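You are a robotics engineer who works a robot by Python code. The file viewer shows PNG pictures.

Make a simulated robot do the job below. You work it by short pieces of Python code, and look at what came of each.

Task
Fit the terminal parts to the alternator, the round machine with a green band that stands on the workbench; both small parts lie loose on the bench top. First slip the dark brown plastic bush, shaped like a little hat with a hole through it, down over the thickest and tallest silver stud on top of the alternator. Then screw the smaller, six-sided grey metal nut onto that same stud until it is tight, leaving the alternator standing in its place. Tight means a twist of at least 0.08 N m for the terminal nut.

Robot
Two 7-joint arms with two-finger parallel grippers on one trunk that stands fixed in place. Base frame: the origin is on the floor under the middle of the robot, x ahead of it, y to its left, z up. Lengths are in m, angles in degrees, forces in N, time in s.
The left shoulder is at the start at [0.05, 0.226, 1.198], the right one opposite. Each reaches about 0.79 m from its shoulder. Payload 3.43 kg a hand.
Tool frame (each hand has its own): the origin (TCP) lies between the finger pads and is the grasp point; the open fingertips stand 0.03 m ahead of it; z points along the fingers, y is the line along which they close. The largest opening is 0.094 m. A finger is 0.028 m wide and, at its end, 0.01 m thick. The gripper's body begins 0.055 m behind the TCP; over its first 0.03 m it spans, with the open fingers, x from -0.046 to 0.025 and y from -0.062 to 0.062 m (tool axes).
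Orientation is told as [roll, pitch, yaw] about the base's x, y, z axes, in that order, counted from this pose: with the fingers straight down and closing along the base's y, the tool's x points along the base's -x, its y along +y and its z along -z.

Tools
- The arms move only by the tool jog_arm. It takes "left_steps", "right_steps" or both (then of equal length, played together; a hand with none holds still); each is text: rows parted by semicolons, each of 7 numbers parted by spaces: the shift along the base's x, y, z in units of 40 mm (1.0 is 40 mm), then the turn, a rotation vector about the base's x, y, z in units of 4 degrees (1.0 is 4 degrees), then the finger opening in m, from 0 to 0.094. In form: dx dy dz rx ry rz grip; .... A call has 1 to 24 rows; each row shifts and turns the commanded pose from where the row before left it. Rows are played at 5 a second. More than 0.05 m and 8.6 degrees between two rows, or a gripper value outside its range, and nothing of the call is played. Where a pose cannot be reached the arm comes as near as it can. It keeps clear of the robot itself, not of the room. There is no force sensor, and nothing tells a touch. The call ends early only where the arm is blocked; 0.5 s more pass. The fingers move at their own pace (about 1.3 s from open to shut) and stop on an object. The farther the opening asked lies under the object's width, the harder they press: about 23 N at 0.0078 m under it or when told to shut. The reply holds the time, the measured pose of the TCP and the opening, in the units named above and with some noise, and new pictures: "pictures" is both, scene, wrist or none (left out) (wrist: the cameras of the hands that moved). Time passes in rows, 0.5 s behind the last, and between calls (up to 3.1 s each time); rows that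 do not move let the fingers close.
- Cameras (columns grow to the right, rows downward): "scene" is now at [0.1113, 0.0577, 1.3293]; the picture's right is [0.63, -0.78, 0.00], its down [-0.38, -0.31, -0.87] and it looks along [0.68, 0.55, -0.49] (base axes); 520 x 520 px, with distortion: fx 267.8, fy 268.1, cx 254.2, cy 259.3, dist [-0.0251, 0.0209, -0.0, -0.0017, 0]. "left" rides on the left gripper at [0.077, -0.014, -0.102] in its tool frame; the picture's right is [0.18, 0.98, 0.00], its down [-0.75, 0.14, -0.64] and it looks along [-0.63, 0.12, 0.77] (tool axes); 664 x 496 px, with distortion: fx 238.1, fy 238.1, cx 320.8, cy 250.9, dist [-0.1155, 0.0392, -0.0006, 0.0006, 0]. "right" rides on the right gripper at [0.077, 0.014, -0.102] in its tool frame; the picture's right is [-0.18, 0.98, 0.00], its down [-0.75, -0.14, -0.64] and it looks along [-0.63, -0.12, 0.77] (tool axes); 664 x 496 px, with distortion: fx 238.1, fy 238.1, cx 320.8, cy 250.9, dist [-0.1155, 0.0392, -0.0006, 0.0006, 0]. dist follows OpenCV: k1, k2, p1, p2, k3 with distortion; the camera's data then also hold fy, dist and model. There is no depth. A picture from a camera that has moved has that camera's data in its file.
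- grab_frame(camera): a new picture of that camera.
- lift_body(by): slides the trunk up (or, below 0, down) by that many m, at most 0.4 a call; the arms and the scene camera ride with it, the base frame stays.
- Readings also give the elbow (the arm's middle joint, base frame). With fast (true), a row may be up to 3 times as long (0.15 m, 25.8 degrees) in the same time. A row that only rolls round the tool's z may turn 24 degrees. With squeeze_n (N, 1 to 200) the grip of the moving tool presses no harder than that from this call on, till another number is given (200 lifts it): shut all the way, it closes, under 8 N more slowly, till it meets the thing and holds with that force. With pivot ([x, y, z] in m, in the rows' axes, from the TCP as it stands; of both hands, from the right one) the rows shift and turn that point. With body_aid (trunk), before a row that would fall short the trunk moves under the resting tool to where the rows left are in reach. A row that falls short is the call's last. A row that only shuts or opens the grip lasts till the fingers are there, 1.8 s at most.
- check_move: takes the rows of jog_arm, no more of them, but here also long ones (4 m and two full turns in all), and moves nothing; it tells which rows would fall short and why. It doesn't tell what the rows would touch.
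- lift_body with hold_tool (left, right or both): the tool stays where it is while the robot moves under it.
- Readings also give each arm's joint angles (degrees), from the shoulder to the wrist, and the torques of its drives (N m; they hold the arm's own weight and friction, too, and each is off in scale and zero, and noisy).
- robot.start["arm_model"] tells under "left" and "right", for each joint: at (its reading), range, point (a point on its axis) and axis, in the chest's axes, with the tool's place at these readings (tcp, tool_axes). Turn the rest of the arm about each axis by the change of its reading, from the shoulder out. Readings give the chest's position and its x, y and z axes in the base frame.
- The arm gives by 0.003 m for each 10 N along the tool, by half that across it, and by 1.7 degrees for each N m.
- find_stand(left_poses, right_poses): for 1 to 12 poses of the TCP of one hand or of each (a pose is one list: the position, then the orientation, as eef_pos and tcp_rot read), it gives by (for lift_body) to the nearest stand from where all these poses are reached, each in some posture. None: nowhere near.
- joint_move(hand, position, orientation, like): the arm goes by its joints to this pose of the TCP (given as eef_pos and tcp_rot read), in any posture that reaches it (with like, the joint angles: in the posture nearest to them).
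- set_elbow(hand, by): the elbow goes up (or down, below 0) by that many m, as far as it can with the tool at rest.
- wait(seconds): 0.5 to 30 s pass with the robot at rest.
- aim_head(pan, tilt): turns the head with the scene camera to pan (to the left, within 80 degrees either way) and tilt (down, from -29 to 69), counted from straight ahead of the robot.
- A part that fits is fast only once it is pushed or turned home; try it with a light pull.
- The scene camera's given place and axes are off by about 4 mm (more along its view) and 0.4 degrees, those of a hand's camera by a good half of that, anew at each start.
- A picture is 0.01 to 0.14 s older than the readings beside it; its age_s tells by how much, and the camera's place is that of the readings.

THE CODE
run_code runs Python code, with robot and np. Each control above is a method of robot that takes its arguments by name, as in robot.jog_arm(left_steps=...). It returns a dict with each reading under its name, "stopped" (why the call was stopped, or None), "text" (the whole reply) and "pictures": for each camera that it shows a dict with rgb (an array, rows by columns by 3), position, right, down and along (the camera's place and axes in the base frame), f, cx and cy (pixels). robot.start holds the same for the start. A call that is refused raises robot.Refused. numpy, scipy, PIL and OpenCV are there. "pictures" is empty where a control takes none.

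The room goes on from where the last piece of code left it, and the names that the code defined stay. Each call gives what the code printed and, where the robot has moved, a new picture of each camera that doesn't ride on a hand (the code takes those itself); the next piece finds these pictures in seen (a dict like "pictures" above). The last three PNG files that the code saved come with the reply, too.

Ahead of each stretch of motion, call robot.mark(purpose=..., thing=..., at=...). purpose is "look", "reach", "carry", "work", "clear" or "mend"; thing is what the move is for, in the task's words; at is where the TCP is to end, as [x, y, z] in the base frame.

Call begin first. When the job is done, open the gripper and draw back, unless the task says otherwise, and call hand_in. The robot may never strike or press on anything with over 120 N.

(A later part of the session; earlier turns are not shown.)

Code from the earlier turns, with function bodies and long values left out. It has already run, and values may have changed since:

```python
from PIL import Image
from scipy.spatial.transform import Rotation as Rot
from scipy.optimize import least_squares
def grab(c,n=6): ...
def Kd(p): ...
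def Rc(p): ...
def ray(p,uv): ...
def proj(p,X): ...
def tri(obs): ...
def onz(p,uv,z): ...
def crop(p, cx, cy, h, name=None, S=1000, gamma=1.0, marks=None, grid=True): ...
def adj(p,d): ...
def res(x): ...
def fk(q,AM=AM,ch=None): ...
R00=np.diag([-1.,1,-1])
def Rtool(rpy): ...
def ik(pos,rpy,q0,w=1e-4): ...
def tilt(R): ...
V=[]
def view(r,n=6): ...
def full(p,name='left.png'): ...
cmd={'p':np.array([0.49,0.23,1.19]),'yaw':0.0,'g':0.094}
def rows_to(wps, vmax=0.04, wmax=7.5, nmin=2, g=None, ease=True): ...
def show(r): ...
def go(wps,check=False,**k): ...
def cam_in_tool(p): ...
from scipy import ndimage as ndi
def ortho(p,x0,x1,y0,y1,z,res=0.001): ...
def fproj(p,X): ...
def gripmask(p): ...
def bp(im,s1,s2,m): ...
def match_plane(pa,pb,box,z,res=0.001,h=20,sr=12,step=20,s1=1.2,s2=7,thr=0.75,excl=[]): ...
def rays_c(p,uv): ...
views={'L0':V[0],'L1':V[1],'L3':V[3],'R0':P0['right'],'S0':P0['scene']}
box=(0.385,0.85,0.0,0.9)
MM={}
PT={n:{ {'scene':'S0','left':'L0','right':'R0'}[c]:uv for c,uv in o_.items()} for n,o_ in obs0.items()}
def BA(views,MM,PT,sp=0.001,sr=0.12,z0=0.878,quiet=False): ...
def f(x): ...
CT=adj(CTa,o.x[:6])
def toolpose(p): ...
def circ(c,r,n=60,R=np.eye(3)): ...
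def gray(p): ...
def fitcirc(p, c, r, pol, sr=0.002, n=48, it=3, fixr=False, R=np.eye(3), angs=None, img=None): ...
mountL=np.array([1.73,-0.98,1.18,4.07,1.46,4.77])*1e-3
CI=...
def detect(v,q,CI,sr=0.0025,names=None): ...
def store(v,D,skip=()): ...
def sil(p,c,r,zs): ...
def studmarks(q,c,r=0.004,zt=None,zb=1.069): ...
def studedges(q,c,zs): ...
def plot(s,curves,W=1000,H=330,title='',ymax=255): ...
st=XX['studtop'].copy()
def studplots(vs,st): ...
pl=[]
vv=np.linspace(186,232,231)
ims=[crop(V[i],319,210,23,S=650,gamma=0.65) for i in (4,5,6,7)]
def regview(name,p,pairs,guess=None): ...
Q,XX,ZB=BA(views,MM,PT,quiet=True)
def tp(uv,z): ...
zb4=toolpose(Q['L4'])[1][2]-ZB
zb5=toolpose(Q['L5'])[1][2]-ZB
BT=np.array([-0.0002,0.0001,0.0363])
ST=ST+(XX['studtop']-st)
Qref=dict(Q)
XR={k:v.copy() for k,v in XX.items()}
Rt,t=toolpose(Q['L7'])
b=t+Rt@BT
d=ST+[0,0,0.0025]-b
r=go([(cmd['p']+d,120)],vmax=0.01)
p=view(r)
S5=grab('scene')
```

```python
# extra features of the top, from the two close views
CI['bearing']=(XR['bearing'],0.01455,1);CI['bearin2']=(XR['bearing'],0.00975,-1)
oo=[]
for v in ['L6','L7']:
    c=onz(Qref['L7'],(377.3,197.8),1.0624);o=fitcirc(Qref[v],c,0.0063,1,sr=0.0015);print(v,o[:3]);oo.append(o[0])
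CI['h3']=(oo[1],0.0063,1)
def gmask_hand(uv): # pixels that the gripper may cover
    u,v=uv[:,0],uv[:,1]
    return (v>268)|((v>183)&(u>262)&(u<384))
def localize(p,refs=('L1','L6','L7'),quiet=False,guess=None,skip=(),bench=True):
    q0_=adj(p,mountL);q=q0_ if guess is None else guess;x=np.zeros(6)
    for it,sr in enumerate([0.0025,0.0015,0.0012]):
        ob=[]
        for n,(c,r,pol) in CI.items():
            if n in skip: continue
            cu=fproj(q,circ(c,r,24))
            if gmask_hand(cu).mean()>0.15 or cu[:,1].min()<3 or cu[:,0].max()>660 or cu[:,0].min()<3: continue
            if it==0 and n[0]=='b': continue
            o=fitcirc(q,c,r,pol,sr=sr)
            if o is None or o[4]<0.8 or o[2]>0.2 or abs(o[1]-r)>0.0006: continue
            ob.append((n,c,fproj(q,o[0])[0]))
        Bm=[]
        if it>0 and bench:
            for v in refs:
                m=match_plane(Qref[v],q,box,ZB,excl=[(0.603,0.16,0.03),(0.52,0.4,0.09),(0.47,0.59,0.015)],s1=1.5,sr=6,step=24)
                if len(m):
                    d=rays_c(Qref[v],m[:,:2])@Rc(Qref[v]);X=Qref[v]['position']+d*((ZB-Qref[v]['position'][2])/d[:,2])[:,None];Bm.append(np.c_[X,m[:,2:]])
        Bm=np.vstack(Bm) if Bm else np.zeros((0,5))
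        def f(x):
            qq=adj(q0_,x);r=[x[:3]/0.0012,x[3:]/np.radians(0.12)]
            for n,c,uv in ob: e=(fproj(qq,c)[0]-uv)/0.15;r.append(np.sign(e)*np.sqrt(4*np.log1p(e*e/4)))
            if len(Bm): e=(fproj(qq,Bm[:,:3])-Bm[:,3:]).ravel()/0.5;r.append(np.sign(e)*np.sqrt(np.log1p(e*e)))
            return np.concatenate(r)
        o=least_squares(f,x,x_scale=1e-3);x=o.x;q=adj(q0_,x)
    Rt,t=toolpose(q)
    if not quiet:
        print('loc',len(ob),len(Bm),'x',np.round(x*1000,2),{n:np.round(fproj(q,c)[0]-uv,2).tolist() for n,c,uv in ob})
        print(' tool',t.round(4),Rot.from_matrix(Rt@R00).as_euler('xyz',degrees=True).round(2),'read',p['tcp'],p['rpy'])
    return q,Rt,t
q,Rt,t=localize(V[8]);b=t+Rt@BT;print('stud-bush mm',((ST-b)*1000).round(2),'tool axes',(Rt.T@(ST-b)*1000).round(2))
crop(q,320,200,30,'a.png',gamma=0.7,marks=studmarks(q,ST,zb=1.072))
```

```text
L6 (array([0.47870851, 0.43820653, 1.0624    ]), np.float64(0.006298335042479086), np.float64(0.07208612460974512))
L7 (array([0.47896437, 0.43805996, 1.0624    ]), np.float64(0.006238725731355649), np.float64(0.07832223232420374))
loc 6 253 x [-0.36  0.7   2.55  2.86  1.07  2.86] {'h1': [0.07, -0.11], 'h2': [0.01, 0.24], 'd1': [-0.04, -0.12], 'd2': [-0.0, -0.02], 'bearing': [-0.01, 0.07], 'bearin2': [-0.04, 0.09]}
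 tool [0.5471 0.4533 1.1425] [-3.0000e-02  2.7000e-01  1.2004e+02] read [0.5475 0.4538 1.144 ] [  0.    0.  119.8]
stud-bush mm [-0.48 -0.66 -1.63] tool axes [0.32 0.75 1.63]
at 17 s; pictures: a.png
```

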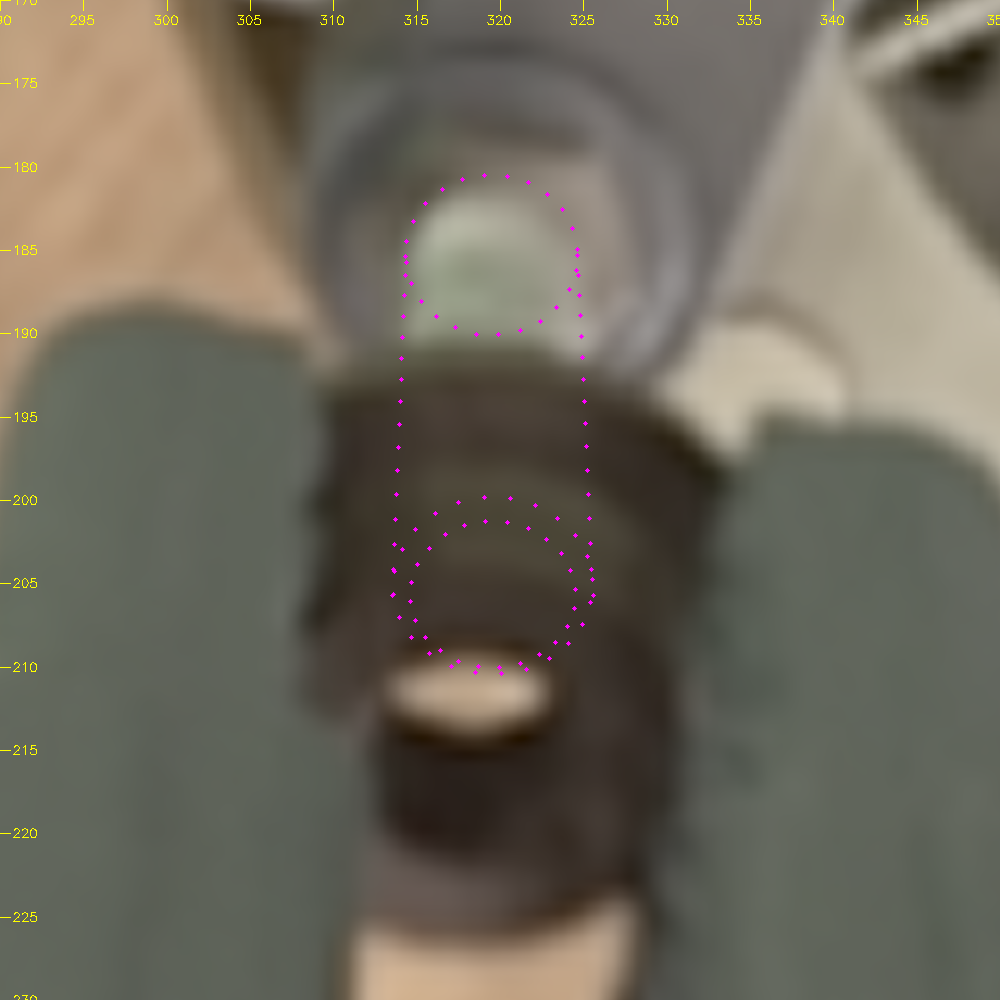

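```python
def step(d,yaw=None,n=1,g=None,**k):
    d=np.array(d,float);dy=0 if yaw is None else yaw-cmd['yaw'];g=cmd['g'] if g is None else g
    r=robot.jog_arm(left_steps=';'.join(["%.5f %.5f %.5f 0 0 %.5f %.4f"%(*(d/0.04/n),dy/4/n,g)]*n),**k)
    cmd['p']=cmd['p']+d;cmd['yaw']+=dy;cmd['g']=g;show(r);return r
r=step([-0.00048,-0.00066,-0.0007])
p=view(r)
q,Rt,t=localize(p);b=t+Rt@BT;print('stud-bush mm',((ST-b)*1000).round(2),'tool axes',(Rt.T@(ST-b)*1000).round(2))
crop(q,320,200,30,'a.png',gamma=0.7,marks=studmarks(q,ST,zb=1.072))
```

```text
t 17.6 None pos [0.5462, 0.4538, 1.1449] rot [-0.2, 0.0, 119.8] w 0.0147 
 q [117.7, 45.0, -119.3, 47.5, -69.9, 96.4, -61.5] 
 tq [11.12, -2.43, 4.87, -1.52, 0.06, -0.07, 0.03] elbow [0.2579, 0.4259, 1.2945] cmd [0.5472 0.4533 1.1461] 120.0
loc 6 253 x [-0.02  0.04  1.77  3.06  2.92  3.  ] {'h1': [0.06, -0.12], 'h2': [0.03, 0.18], 'd1': [0.02, -0.08], 'd2': [-0.1, 0.0], 'bearing': [-0.01, 0.05], 'bearin2': [-0.05, 0.08]}
 tool [0.5464 0.4523 1.1427] [-7.0e-02  2.5e-01  1.2e+02] read [0.5462 0.4538 1.1449] [ -0.2   0.  119.8]
stud-bush mm [ 0.22  0.29 -1.81] tool axes [-0.15 -0.34  1.81]
at 18 s; pictures: scene, a.png
```

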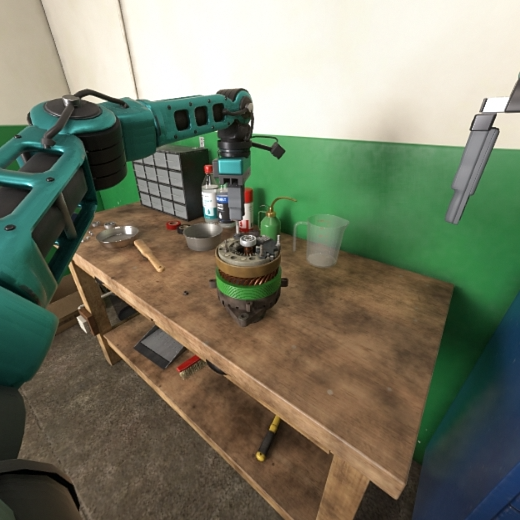

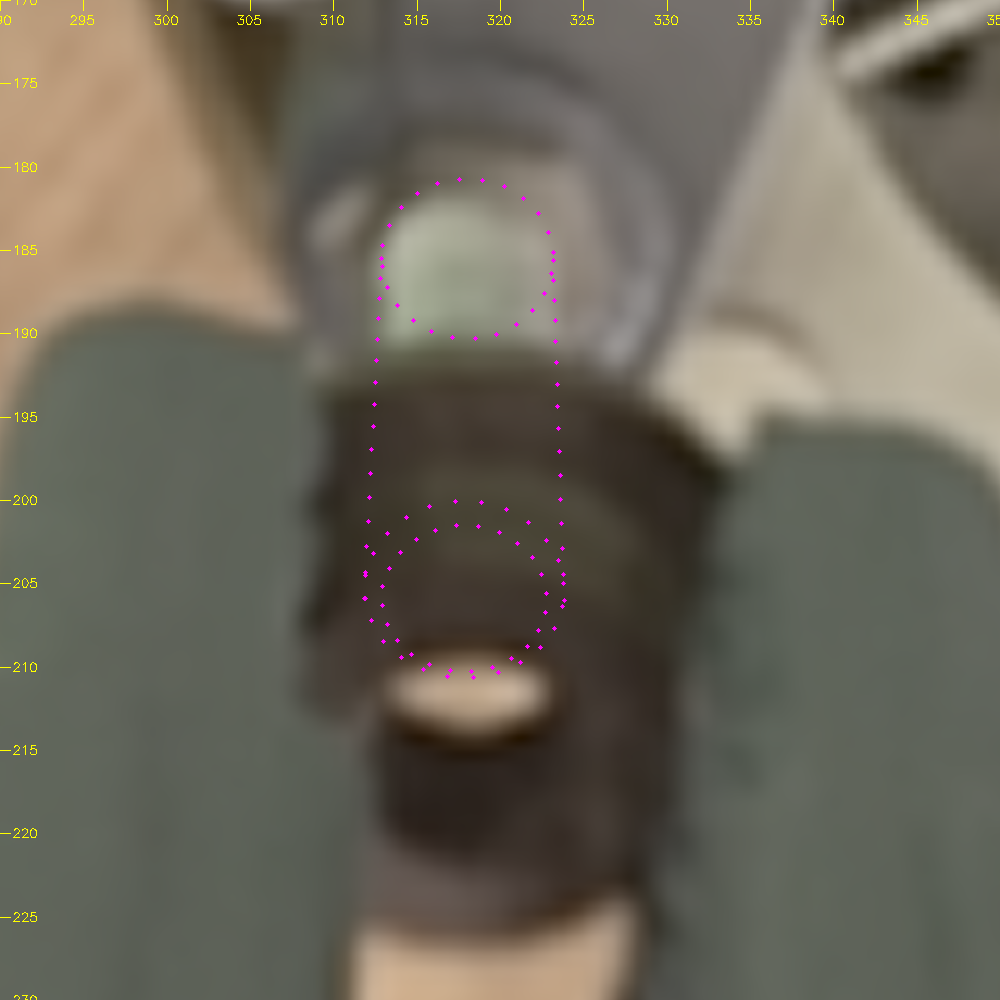

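```python
r=step([0.00012,0.00015,-0.005],n=3)
p=view(r)
q,Rt,t=localize(p);b=t+Rt@BT;print('stud-bush mm',((ST-b)*1000).round(2),'tool axes',(Rt.T@(ST-b)*1000).round(2))
a=crop(q,320,205,30,S=700,gamma=0.7);b_=crop(V[-2],320,205,30,S=700,gamma=0.7);Image.fromarray(np.hstack([b_,a])).save('a.png')
```

```text
t 18.4 None pos [0.5482, 0.4527, 1.1439] rot [-0.3, 0.2, 119.9] w 0.0147 
 q [117.4, 45.3, -119.3, 48.1, -70.0, 95.8, -61.2] 
 tq [9.21, -2.35, 4.3, -0.9, 0.2, -0.05, 0.06] elbow [0.2581, 0.4274, 1.2946] cmd [0.5473 0.4534 1.1411] 120.0
loc 6 253 x [0.17 1.37 1.31 1.73 1.4  2.34] {'h1': [0.07, -0.11], 'h2': [0.02, 0.12], 'd1': [-0.01, -0.13], 'd2': [0.0, 0.11], 'bearing': [-0.02, 0.05], 'bearin2': [-0.07, 0.06]}
 tool [0.5463 0.4522 1.1395] [ -0.22   0.27 120.01] read [0.5482 0.4527 1.1439] [ -0.3   0.2 119.9]
stud-bush mm [0.22 0.34 1.34] tool axes [-0.17 -0.36 -1.34]
at 18 s; pictures: scene, a.png
```

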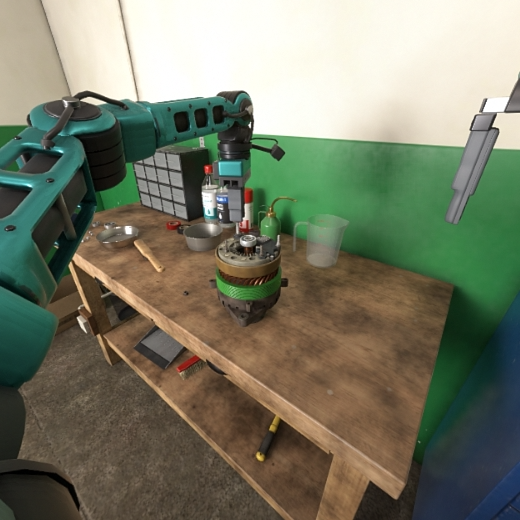

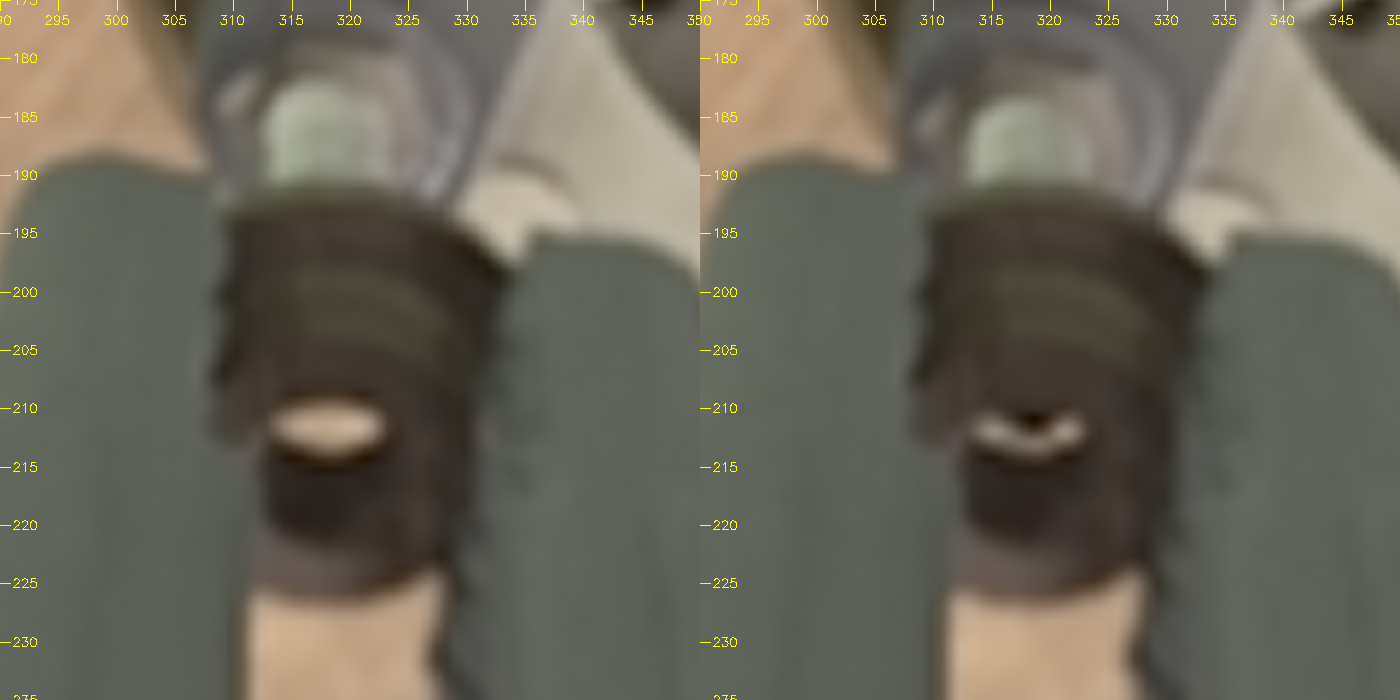

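```python
p2=grab('left',16);print(p2['position'],p['position'])
q2=dict(q);q2['rgb']=p2['rgb'];q2.pop('g',None)
a=crop(q2,318.5,212,9,S=700,gamma=0.7);b_=crop(q2,318.5,212,9,S=700,gamma=0.7,marks=np.vstack([fproj(q,circ(ST,0.0033,40)),fproj(q,circ(ST-[0,0,0.0007],0.004,60))]))
c_=crop(V[-2],318.5,212,9,S=700,gamma=0.7);d_=crop(V[7],315.5,184.5,9,S=700,gamma=1.2,marks=np.vstack([fproj(Q['L7'],circ(ST,0.0033,40)),fproj(Q['L7'],circ(ST-[0,0,0.0007],0.004,60))]))
Image.fromarray(np.vstack([np.hstack([a,b_]),np.hstack([c_,d_])])).save('a.png')
np.set_printoptions(linewidth=200)
for P_ in (V[-2],p2):
  for k in (0,2): print(P_['rgb'][208:216,312:326,k].round(0).astype(int))
S6=grab('scene',12);a=crop(S6,237,218,14,S=700,gamma=0.7);b_=crop(S5,237,218,14,S=700,gamma=0.7);Image.fromarray(np.hstack([b_,a])).save('b.png')
```

```text
[0.5981 0.3922 1.2443] [0.5981 0.3922 1.2443]
[[ 37  40  38  32  34  34  34  34  33  33  34  35  34  32]
 [ 38  40  36  34  40  46  50  50  42  33  33  35  35  34]
 [ 38  42  55  71  89 101 109 108  98  82  60  40  35  34]
 [ 42  57  94 128 150 157 160 163 167 156 112  55  36  36]
 [ 53  56  87 127 149 156 160 166 170 156 111  52  32  35]
 [ 57  42  44  65  86 106 122 122 107  83  55  30  29  35]
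 [ 52  33  24  22  31  45  55  55  42  25  21  23  29  34]
 [ 45  30  24  21  20  19  20  21  20  20  22  24  28  32]]
[[ 24  27  24  18  19  17  18  18  18  19  21  23  22  21]
 [ 24  26  19  14  17  21  23  23  18  12  16  21  23  22]
 [ 23  24  31  40  51  60  66  66  58  47  34  21  21  22]
 [ 26  36  63  86 101 102 103 107 113 109  77  31  20  23]
 [ 37  35  56  86  99 102 102 108 115 109  75  28  17  22]
 [ 43  25  21  35  49  64  76  76  65  48  28  12  16  23]
 [ 40  20   9   4   9  19  27  27  17   4   5  10  17  23]
 [ 35  19  14  10   8   5   5   6   6   8  11  14  18  21]]
[[ 39  42  39  35  37  37  37  38  37  37  37  38  37  35]
 [ 39  42  38  35  36  36  35  37  37  36  37  38  38  35]
 [ 39  42  45  46  37  30  28  30  32  37  43  39  37  35]
 [ 43  53  71  83  62  37  18  17  40  75  76  47  36  36]
 [ 54  59  89 120 109  77  53  53  79 127 109  55  34  36]
 [ 56  43  49  67  77  84  91  96  85  76  60  35  31  35]
 [ 51  34  25  24  33  44  50  53  45  28  24  26  31  34]
 [ 46  32  26  23  22  22  22  23  23  22  24  26  31  33]]
[[26 29 26 22 24 24 24 25 24 24 24 25 24 22]
 [26 28 24 22 23 23 23 24 24 22 23 24 25 23]
 [26 27 28 29 21 17 16 17 16 19 25 23 24 23]
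 [28 35 50 61 43 20  3  0 18 50 52 28 22 24]
 [39 40 66 94 85 56 32 28 51 97 82 35 19 24]
 [42 27 29 45 54 61 66 70 57 50 37 18 18 23]
 [39 21 11  9 17 26 30 32 25 10  9 14 20 23]
 [36 21 15 12 10  9  9 10 10 11 13 17 20 22]]
at 18 s; pictures: a.png, b.png
```

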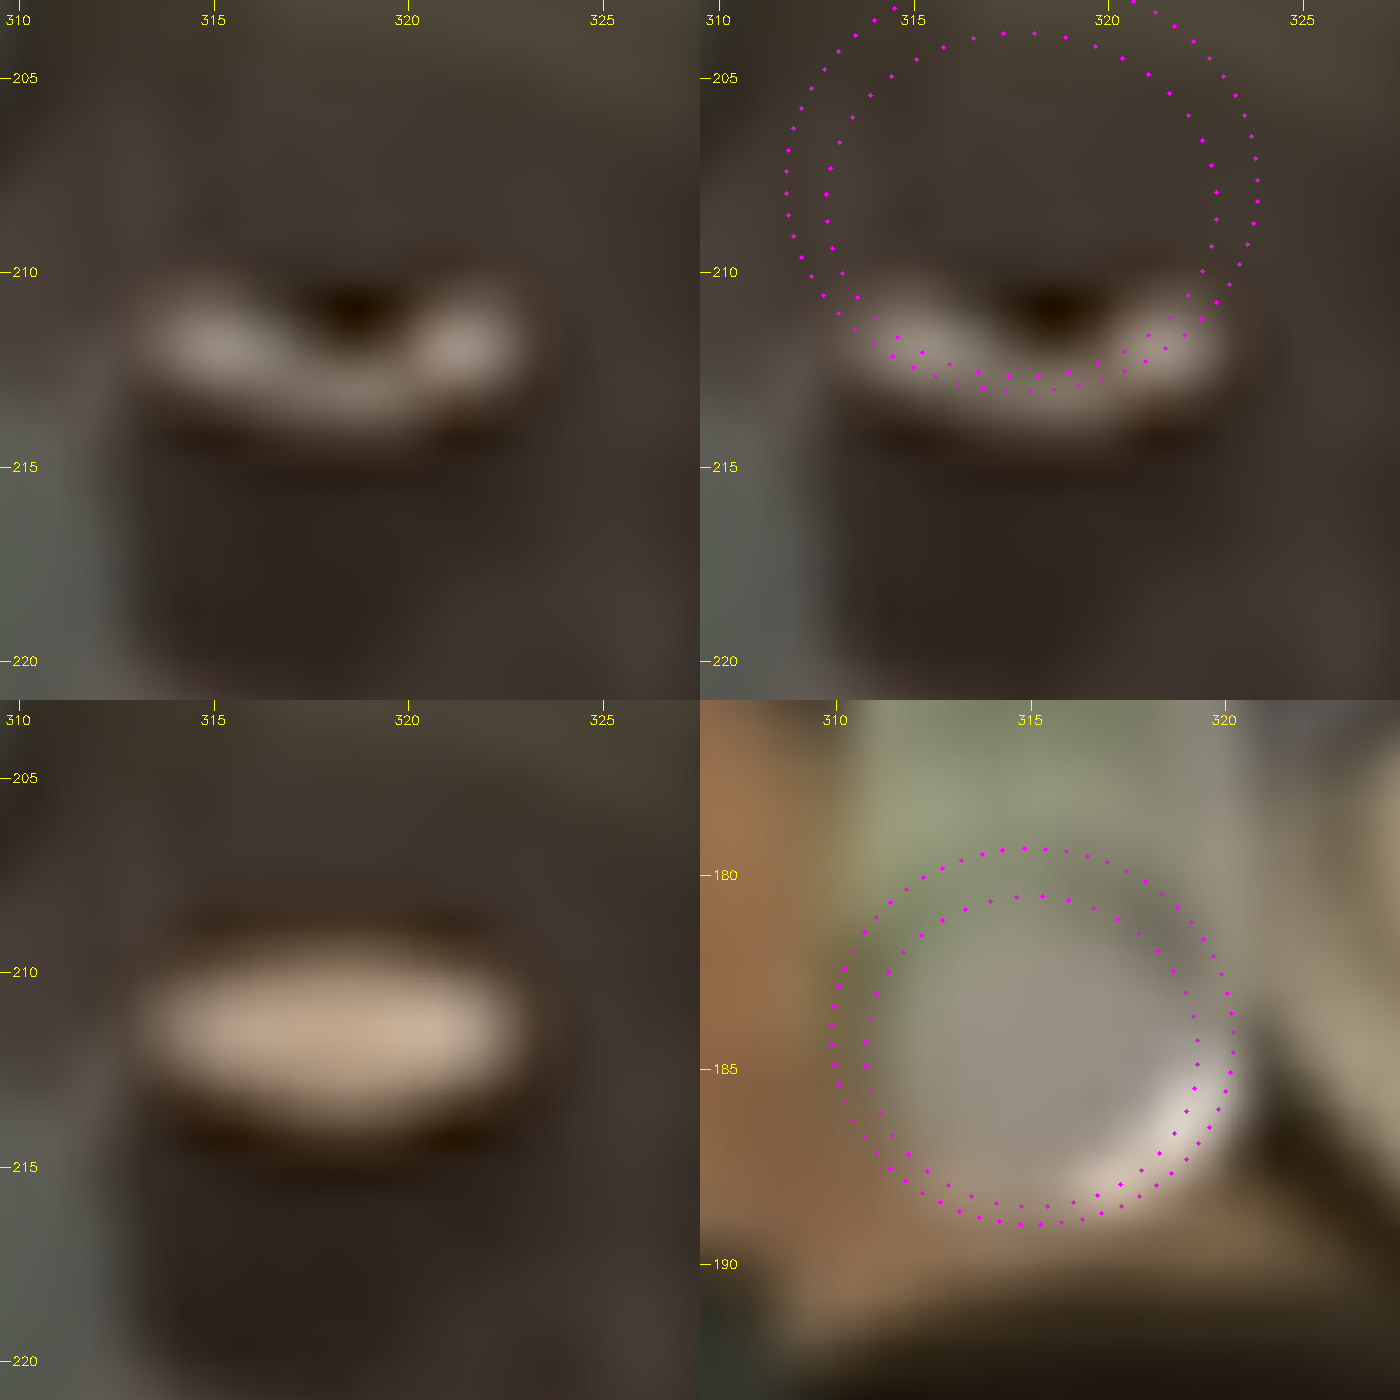

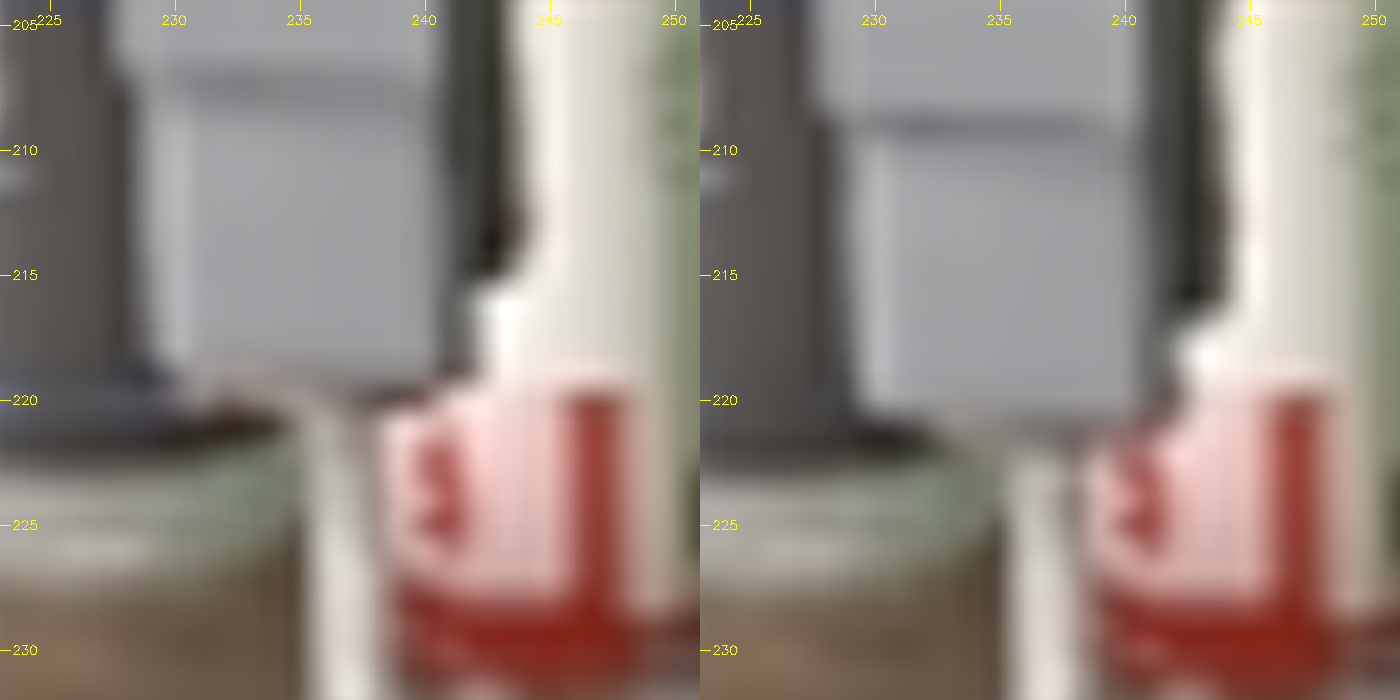

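```python
r=step([0.0003,0.0006,0],n=2)
p=view(r)
q,Rt,t=localize(p);b=t+Rt@BT;print('stud-bush mm',((ST-b)*1000).round(2),'tool axes',(Rt.T@(ST-b)*1000).round(2))
a=crop(q,320,205,30,S=700,gamma=0.7);b_=crop(V[-2],320,205,30,S=700,gamma=0.7);Image.fromarray(np.hstack([b_,a])).save('a.png')
```

```text
t 19.0 None pos [0.5485, 0.4529, 1.1439] rot [-0.2, 0.2, 119.9] w 0.0147 
 q [117.2, 45.1, -119.2, 47.6, -69.9, 96.0, -61.5] 
 tq [9.18, -2.7, 4.42, -1.59, 0.02, -0.19, -0.02] elbow [0.2575, 0.4269, 1.2936] cmd [0.5476 0.454  1.1411] 120.0
loc 6 251 x [0.27 1.42 1.34 1.67 0.92 2.14] {'h1': [0.06, -0.16], 'h2': [0.03, 0.11], 'd1': [0.01, -0.15], 'd2': [0.02, 0.09], 'bearing': [-0.06, 0.09], 'bearin2': [-0.04, 0.07]}
 tool [0.5465 0.4524 1.1395] [-1.0000e-01  3.0000e-01  1.2001e+02] read [0.5485 0.4529 1.1439] [ -0.2   0.2 119.9]
stud-bush mm [0.04 0.27 1.35] tool axes [-0.21 -0.17 -1.35]
at 19 s; pictures: scene, a.png
```

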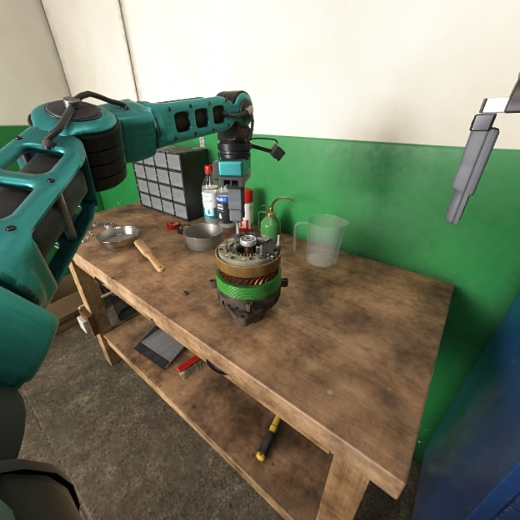

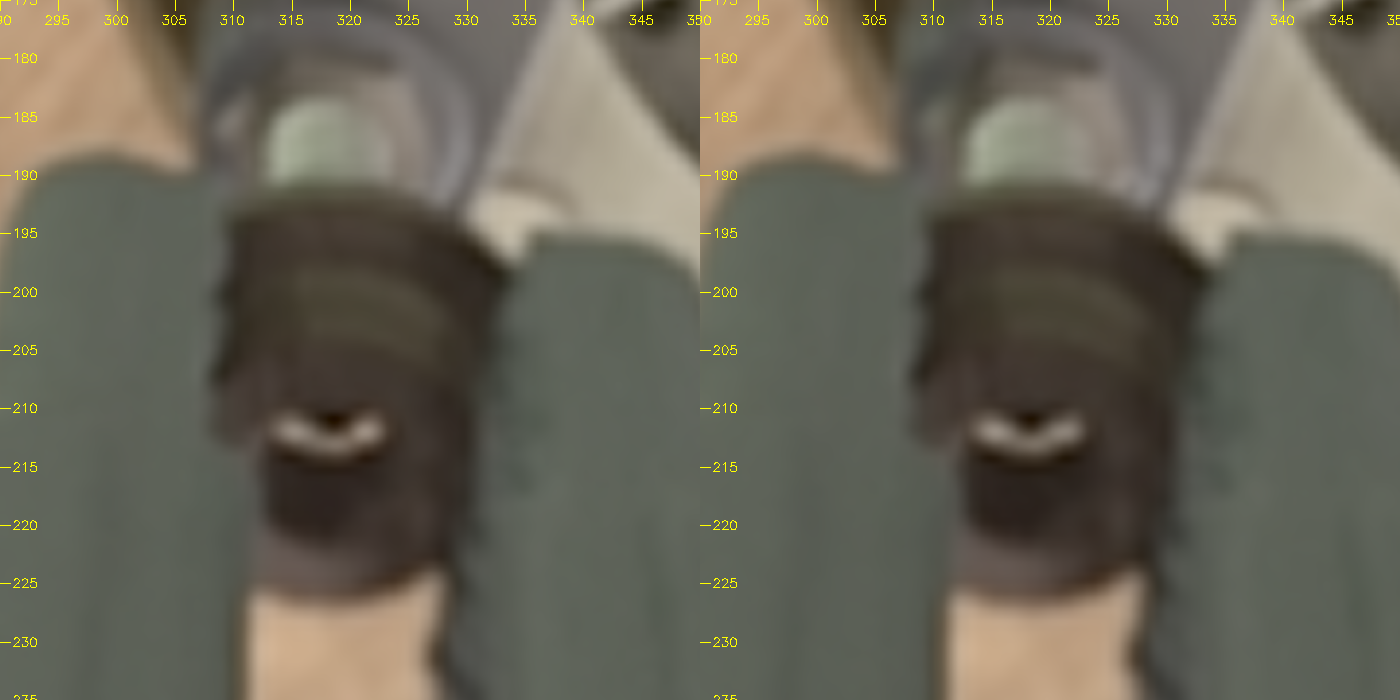

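```python
def jac(q):
    p,R,pts=fk(q);tip=p+R@np.array([0,0,0.036]);J=np.zeros((6,7))
    for i in range(7):
        dq=np.array(q,float);dq[i]+=0.01;p2,R2,_=fk(dq)
        J[:3,i]=((p2+R2@np.array([0,0,0.036]))-tip)/np.radians(0.01);J[3:,i]=Rot.from_matrix(R2@R.T).as_rotvec()/np.radians(0.01)
    return J
J=jac(r['left_joint angles']);print(J.round(2))
sig=np.array([.35,.35,.17,.15,.05,.05,.03])
def force(tq,base,J=J):
    A=-J[:3].T/sig[:,None];F=np.linalg.lstsq(A,(np.array(tq)-base)/sig,rcond=None)[0]
    return F.round(2),np.sqrt(np.diag(np.linalg.inv(A.T@A))).round(2),((np.array(tq)-base)/sig-A@F).round(1)
base=np.mean([[10.73,-3.14,5.08,-1.63,0.11,-0.09,-0.02],[11.12,-2.43,4.87,-1.52,0.06,-0.07,0.03]],0)
print(force([9.21,-2.35,4.3,-0.9,0.2,-0.05,0.06],base));print(force(r['left_joint torques'],base))
p2=grab('left',16)
for k in (0,2): print(p2['rgb'][208:216,312:326,k].round(0).astype(int))
ims=[crop(x,319,207,22,S=700,gamma=0.55) for x in (V[8],V[9],V[10],p2)]
Image.fromarray(np.vstack([np.hstack(ims[:2]),np.hstack(ims[2:])])).save('a.png')
```

```text
[[ 0.09 -0.2   0.14 -0.04  0.01 -0.23  0.  ]
 [ 0.    0.4  -0.22 -0.25 -0.22 -0.01 -0.  ]
 [ 0.5  -0.1   0.21 -0.1   0.   -0.    0.  ]
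 [ 0.   -0.46 -0.63  0.09 -0.99 -0.02 -0.  ]
 [-1.   -0.   -0.71  0.34 -0.02  1.    0.  ]
 [ 0.    0.89 -0.32 -0.93 -0.11 -0.    1.  ]]
(array([0.14, 0.57, 3.8 ]), array([0.22, 0.2 , 0.51]), array([ 0.5,  0.7,  0.1,  1. , -0.2, -0.1,  1.8]))
(array([-0.52, -0.34,  2.9 ]), array([0.22, 0.2 , 0.51]), array([-1. , -0.7,  0.3, -1.3,  0.2,  0.2, -0.8]))
[[ 37  41  38  34  36  36  36  36  35  35  35  36  35  34]
 [ 37  40  37  34  36  35  34  35  35  34  35  36  36  34]
 [ 38  41  43  43  35  29  27  28  29  34  41  37  36  34]
 [ 42  50  70  82  63  36  16  22  46  65  69  43  35  36]
 [ 52  55  88 122 112  76  50  59  90 110  94  48  32  36]
 [ 55  41  48  68  76  80  86  90  79  64  50  29  28  34]
 [ 51  33  23  22  31  41  47  49  38  23  20  22  27  33]
 [ 45  30  24  21  20  19  20  20  19  19  21  23  27  30]]
[[24 28 25 21 23 24 24 24 24 23 23 24 24 22]
 [24 27 24 20 23 23 22 24 23 22 23 24 24 22]
 [25 26 27 27 20 17 16 17 17 20 27 24 24 22]
 [27 33 49 60 44 20  2  8 29 47 51 28 22 24]
 [37 37 66 98 89 55 31 39 69 88 73 31 19 24]
 [41 25 29 47 55 58 63 67 57 44 32 15 16 23]
 [39 20 10  8 15 24 28 30 20  8  7 11 16 22]
 [35 20 14 11  9  7  7  8  7  8 11 14 17 20]]
at 19 s; pictures: a.png
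```

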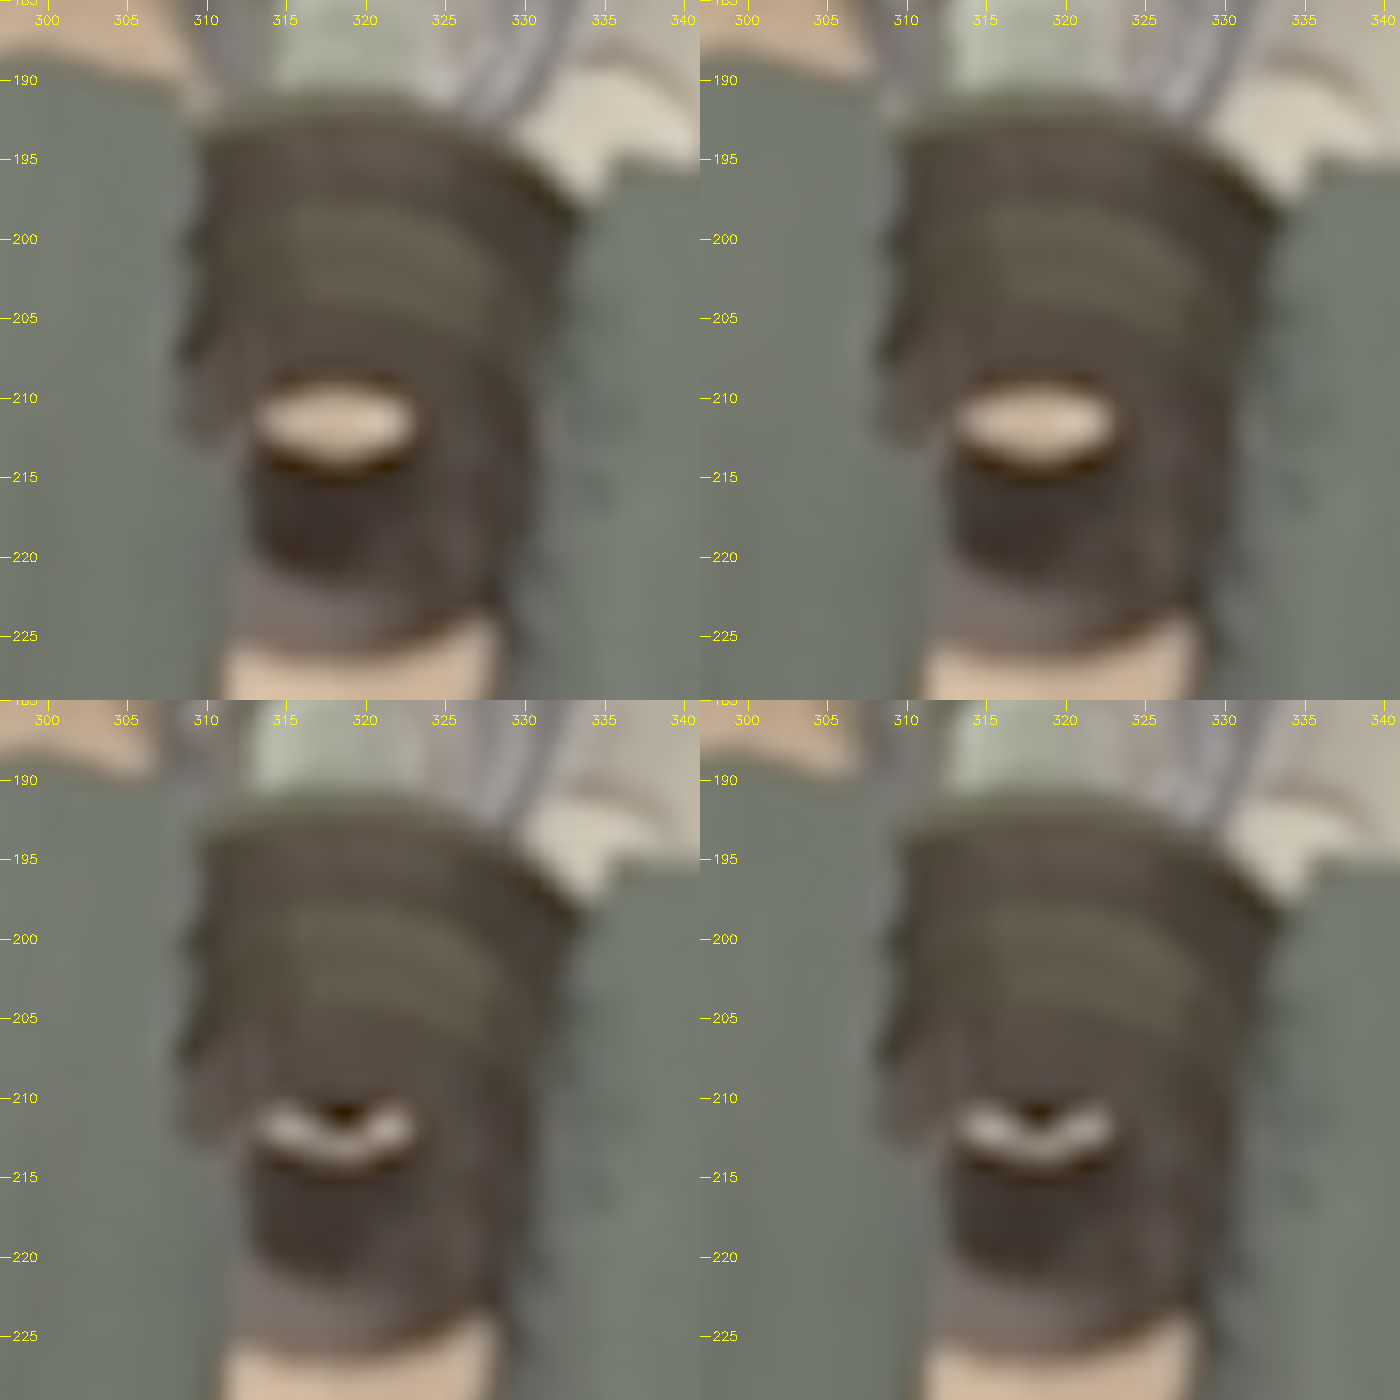

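```python
QQ={}
for i in (7,8,9,10,11):
    QQ[i]=localize(V[i],quiet=True)
    q,Rt,t=QQ[i];e=np.vstack([fproj(q,circ(ST,0.0033,90)),fproj(q,circ(ST-[0,0,0.0007],0.004,90))])
    print(i,t.round(5),'nut px',fproj(q,XR['nut'])[0].round(1),'stud far edge',e[:90,1].max().round(2),e[90:,1].max().round(2))
    a=V[i]['rgb'][207:217,317:321].mean(1);print('   R',a[:,0].round(0),'R-B',(a[:,0]-a[:,2]).round(0))
a=V[6]['rgb'][207:217,317:321].mean(1);print('V6 R',a[:,0].round(0),'R-B',(a[:,0]-a[:,2]).round(0))
```

```text
7 [0.54382 0.45172 1.17461] nut px [302.4 211.9] stud far edge 188.48 188.92
   R [ 34.  33.  49. 109. 165. 166. 115.  47.   9.   9.] R-B [13. 16. 26. 43. 56. 57. 44. 26.  9.  7.]
8 [0.54708 0.45329 1.1425 ] nut px [303.4 221.4] stud far edge 210.03 210.42
   R [ 35.  34.  50. 108. 162. 161. 113.  48.  19.  20.] R-B [13. 16. 26. 42. 55. 56. 43. 26. 14.  9.]
9 [0.54636 0.45232 1.14268] nut px [302.9 221.4] stud far edge 210.26 210.64
   R [ 36.  34.  47. 104. 162. 163. 114.  49.  20.  21.] R-B [13. 16. 26. 42. 55. 57. 44. 27. 14.  9.]
10 [0.54628 0.45224 1.13953] nut px [303.1 222.5] stud far edge 212.68 213.05
   R [37. 36. 35. 30. 27. 64. 87. 47. 22. 22.] R-B [13. 13. 12. 14. 17. 23. 25. 20. 13.  9.]
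11 [0.54651 0.45236 1.13952] nut px [303.  222.5] stud far edge 212.77 213.14
   R [36. 35. 34. 28. 29. 68. 82. 42. 19. 20.] R-B [12. 12. 12. 12. 15. 20. 22. 18. 12.  9.]
V6 R [ 67.  65.  65.  89. 130. 131.  92.  48.  37.  37.] R-B [20. 21. 26. 37. 46. 46. 36. 24. 15. 12.]
at 19 s; pictures: none, as the robot has not moved
```

```python
def play(pts,g=None,**k):
    # pts: absolute commanded [x,y,z,yaw] per row
    P_=np.vstack([[*cmd['p'],cmd['yaw']],pts]);D=np.diff(P_,axis=0);g=cmd['g'] if g is None else g
    gs=np.broadcast_to(g,len(D))
    r=robot.jog_arm(left_steps=';'.join("%.5f %.5f %.5f 0 0 %.5f %.4f"%(*(d[:3]/0.04),d[3]/4,gg) for d,gg in zip(D,gs)),**k)
    if r['stopped']: print(r['text'])
    cmd['p']=P_[-1,:3].copy();cmd['yaw']=P_[-1,3];cmd['g']=float(gs[-1]);show(r);return r
c0=cmd['p']-[0.00012,0.00025,0];pts=[]
for i,a in enumerate(np.radians([120,180,240,300,360,420])):
    pts.append([c0[0]+0.0006*np.cos(a),c0[1]+0.0006*np.sin(a),c0[2]-0.00017*(i+1),120+2*(i+1)])
pts.append([c0[0],c0[1],c0[2]-0.0012,134])
r=play(pts)
print(force(r['left_joint torques'],base))
p=view(r)
q,Rt,t=localize(p);b=t+Rt@BT;print('stud-bush mm',((ST-b)*1000).round(2),'tool axes',(Rt.T@(ST-b)*1000).round(2))
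a=crop(q,320,205,30,S=700,gamma=0.7);b_=crop(V[-2],320,205,30,S=700,gamma=0.7);Image.fromarray(np.hstack([b_,a])).save('a.png')
```

```text
t 20.6 None pos [0.5463, 0.4541, 1.1429] rot [-0.1, 0.3, 134.0] w 0.0147 
 q [118.7, 44.5, -122.7, 47.4, -67.3, 94.9, -47.9] 
 tq [8.77, -3.05, 3.45, -1.07, 0.51, -0.01, 0.05] elbow [0.2579, 0.4294, 1.2991] cmd [0.5475 0.4538 1.1399] 134.0
(array([0.33, 1.48, 5.52]), array([0.22, 0.2 , 0.51]), array([ 1.8, -0.9, -3.8, -2.8,  1.9, -0.3,  1.5]))
loc 6 296 x [0.57 0.86 1.54 2.74 0.99 1.04] {'h1': [0.08, -0.11], 'h2': [0.1, 0.15], 'd1': [0.21, -0.18], 'd2': [-0.1, 0.03], 'bearing': [-0.02, 0.05], 'bearin2': [-0.14, 0.16]}
 tool [0.5467 0.4527 1.1396] [-1.1000e-01  5.0000e-01  1.3413e+02] read [0.5463 0.4541 1.1429] [-1.00e-01  3.00e-01  1.34e+02]
stud-bush mm [-0.27  0.03  1.31] tool axes [-0.19  0.17 -1.32]
at 21 s; pictures: scene, a.png
```

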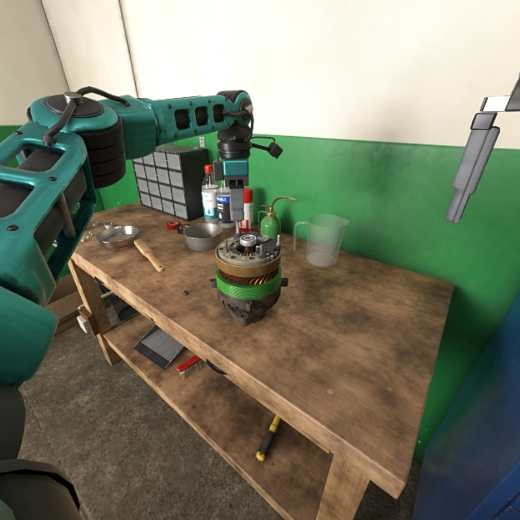

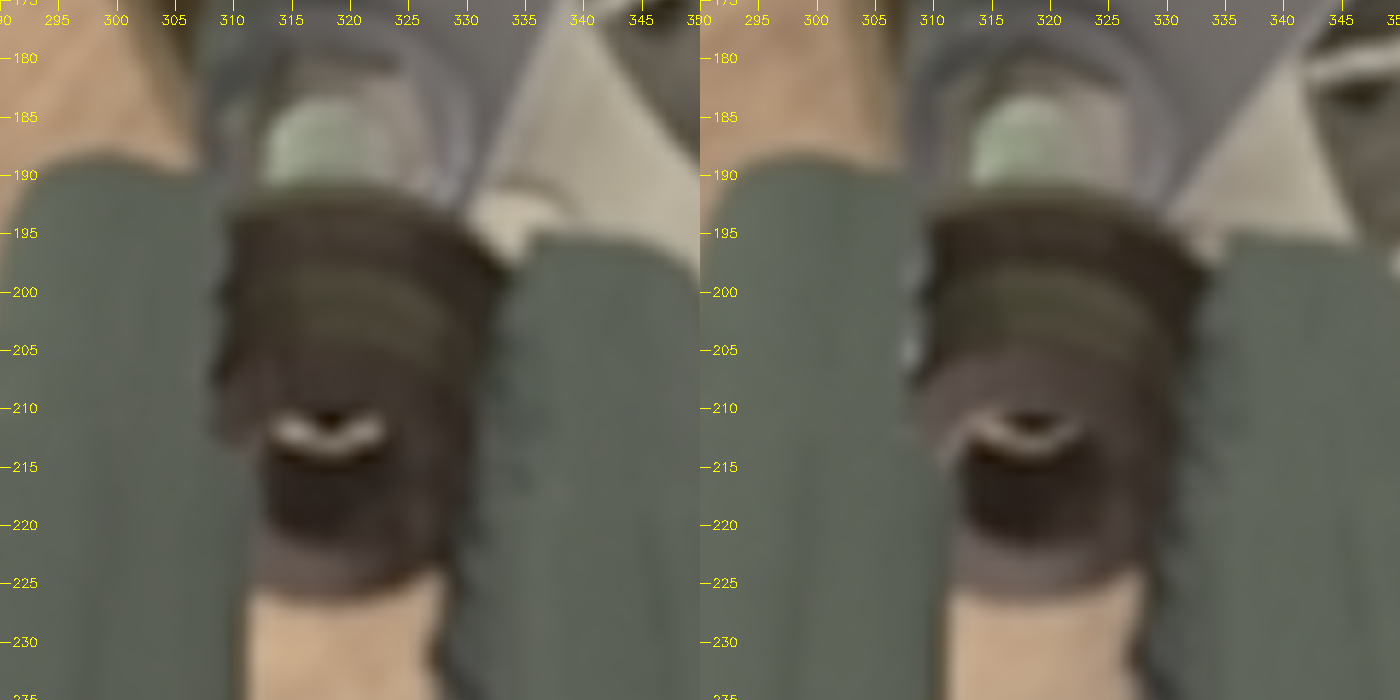

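```python
p2=grab('left',24)
for k in (0,2): print(p2['rgb'][208:216,312:326,k].round(0).astype(int))
def edge_v(img,u,v0,v1,pol):
    vv=np.linspace(v0,v1,61);I=ndi.map_coordinates(img,[vv,np.full(61,u)],order=3);G=pol*np.gradient(I);w=np.clip(G-0.5*G.max(),0,None);return (w*vv).sum()/w.sum()
for i,P_ in [(j,V[j]) for j in (6,7,8,9,10,11)]+[(12,p2)]:
    g=P_['rgb'].mean(2)
    print(i,'far edge',[round(edge_v(g,u,222,229,1),2) for u in (314,316,318,320,322,324,326)],'hole far',[round(edge_v(g,u,212.5,215.5,-1),2) for u in (315,317,319,321)])
q,Rt,t=QQ[12]=localize(V[12],quiet=True)
q2=dict(q);q2['rgb']=p2['rgb']
a=crop(q2,318.5,212,9,S=700,gamma=0.7);b_=crop(q2,318.5,212,9,S=700,gamma=0.7,marks=np.vstack([fproj(q,circ(ST,0.0033,40)),fproj(q,circ(ST-[0,0,0.0007],0.004,60))]))
c_=crop(q2,319,195,20,S=700,gamma=0.7,marks=studmarks(q,ST,zb=1.073))
S7=grab('scene',16);d_=crop(S7,237,218,14,S=700,gamma=0.7)
Image.fromarray(np.vstack([np.hstack([a,b_]),np.hstack([c_,d_])])).save('a.png')
```

```text
[[ 60  62  60  56  56  55  53  52  49  47  46  44  43  41]
 [ 61  62  60  60  60  57  54  54  51  48  46  45  43  41]
 [ 62  68  75  79  67  55  49  51  49  49  49  46  44  41]
 [ 71  88 103  99  68  39  24  23  32  47  55  48  44  42]
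 [ 86  83  90 113 101  69  48  44  55  68  58  40  39  42]
 [ 84  54  43  61  71  78  84  81  69  47  32  26  32  40]
 [ 66  34  19  21  30  40  46  45  38  24  20  23  29  36]
 [ 48  27  21  19  18  18  20  20  20  19  21  23  27  32]]
[[45 47 44 41 41 40 39 38 35 32 31 30 29 27]
 [46 46 43 43 44 43 40 41 37 34 32 31 29 27]
 [46 50 55 58 48 39 36 37 36 36 35 32 30 28]
 [54 67 78 73 45 21  9  9 18 33 41 34 30 29]
 [68 62 64 85 75 47 28 26 39 54 45 27 26 29]
 [68 37 22 38 48 56 62 60 51 32 20 15 20 27]
 [52 21  5  5 14 23 28 27 22 11 10 13 18 24]
 [37 16 10  8  7  7  7  8  8  9 11 14 17 20]]
6 far edge [np.float64(226.77), np.float64(227.09), np.float64(227.17), np.float64(227.12), np.float64(226.7), np.float64(226.01), np.float64(225.06)] hole far [np.float64(212.82), np.float64(213.1), np.float64(213.24), np.float64(212.88)]
7 far edge [np.float64(226.61), np.float64(226.96), np.float64(226.97), np.float64(226.96), np.float64(226.5), np.float64(225.89), np.float64(224.86)] hole far [np.float64(212.99), np.float64(213.26), np.float64(213.48), np.float64(213.01)]
8 far edge [np.float64(226.68), np.float64(227.02), np.float64(227.08), np.float64(226.95), np.float64(226.58), np.float64(225.9), np.float64(224.95)] hole far [np.float64(212.91), np.float64(213.26), np.float64(213.42), np.float64(212.97)]
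9 far edge [np.float64(226.68), np.float64(227.02), np.float64(227.08), np.float64(226.95), np.float64(226.61), np.float64(225.98), np.float64(224.97)] hole far [np.float64(212.91), np.float64(213.25), np.float64(213.4), np.float64(212.98)]
10 far edge [np.float64(226.6), np.float64(227.05), np.float64(227.06), np.float64(226.98), np.float64(226.56), np.float64(225.98), np.float64(224.91)] hole far [np.float64(212.92), np.float64(213.65), np.float64(213.79), np.float64(212.95)]
11 far edge [np.float64(226.6), np.float64(227.02), np.float64(227.11), np.float64(226.94), np.float64(226.56), np.float64(226.0), np.float64(224.91)] hole far [np.float64(212.94), np.float64(213.64), np.float64(213.77), np.float64(212.95)]
12 far edge [np.float64(226.57), np.float64(226.48), np.float64(226.3), np.float64(226.8), np.float64(226.44), np.float64(225.8), np.float64(224.83)] hole far [np.float64(212.93), np.float64(213.69), np.float64(213.78), np.float64(213.02)]
at 21 s; pictures: a.png
```

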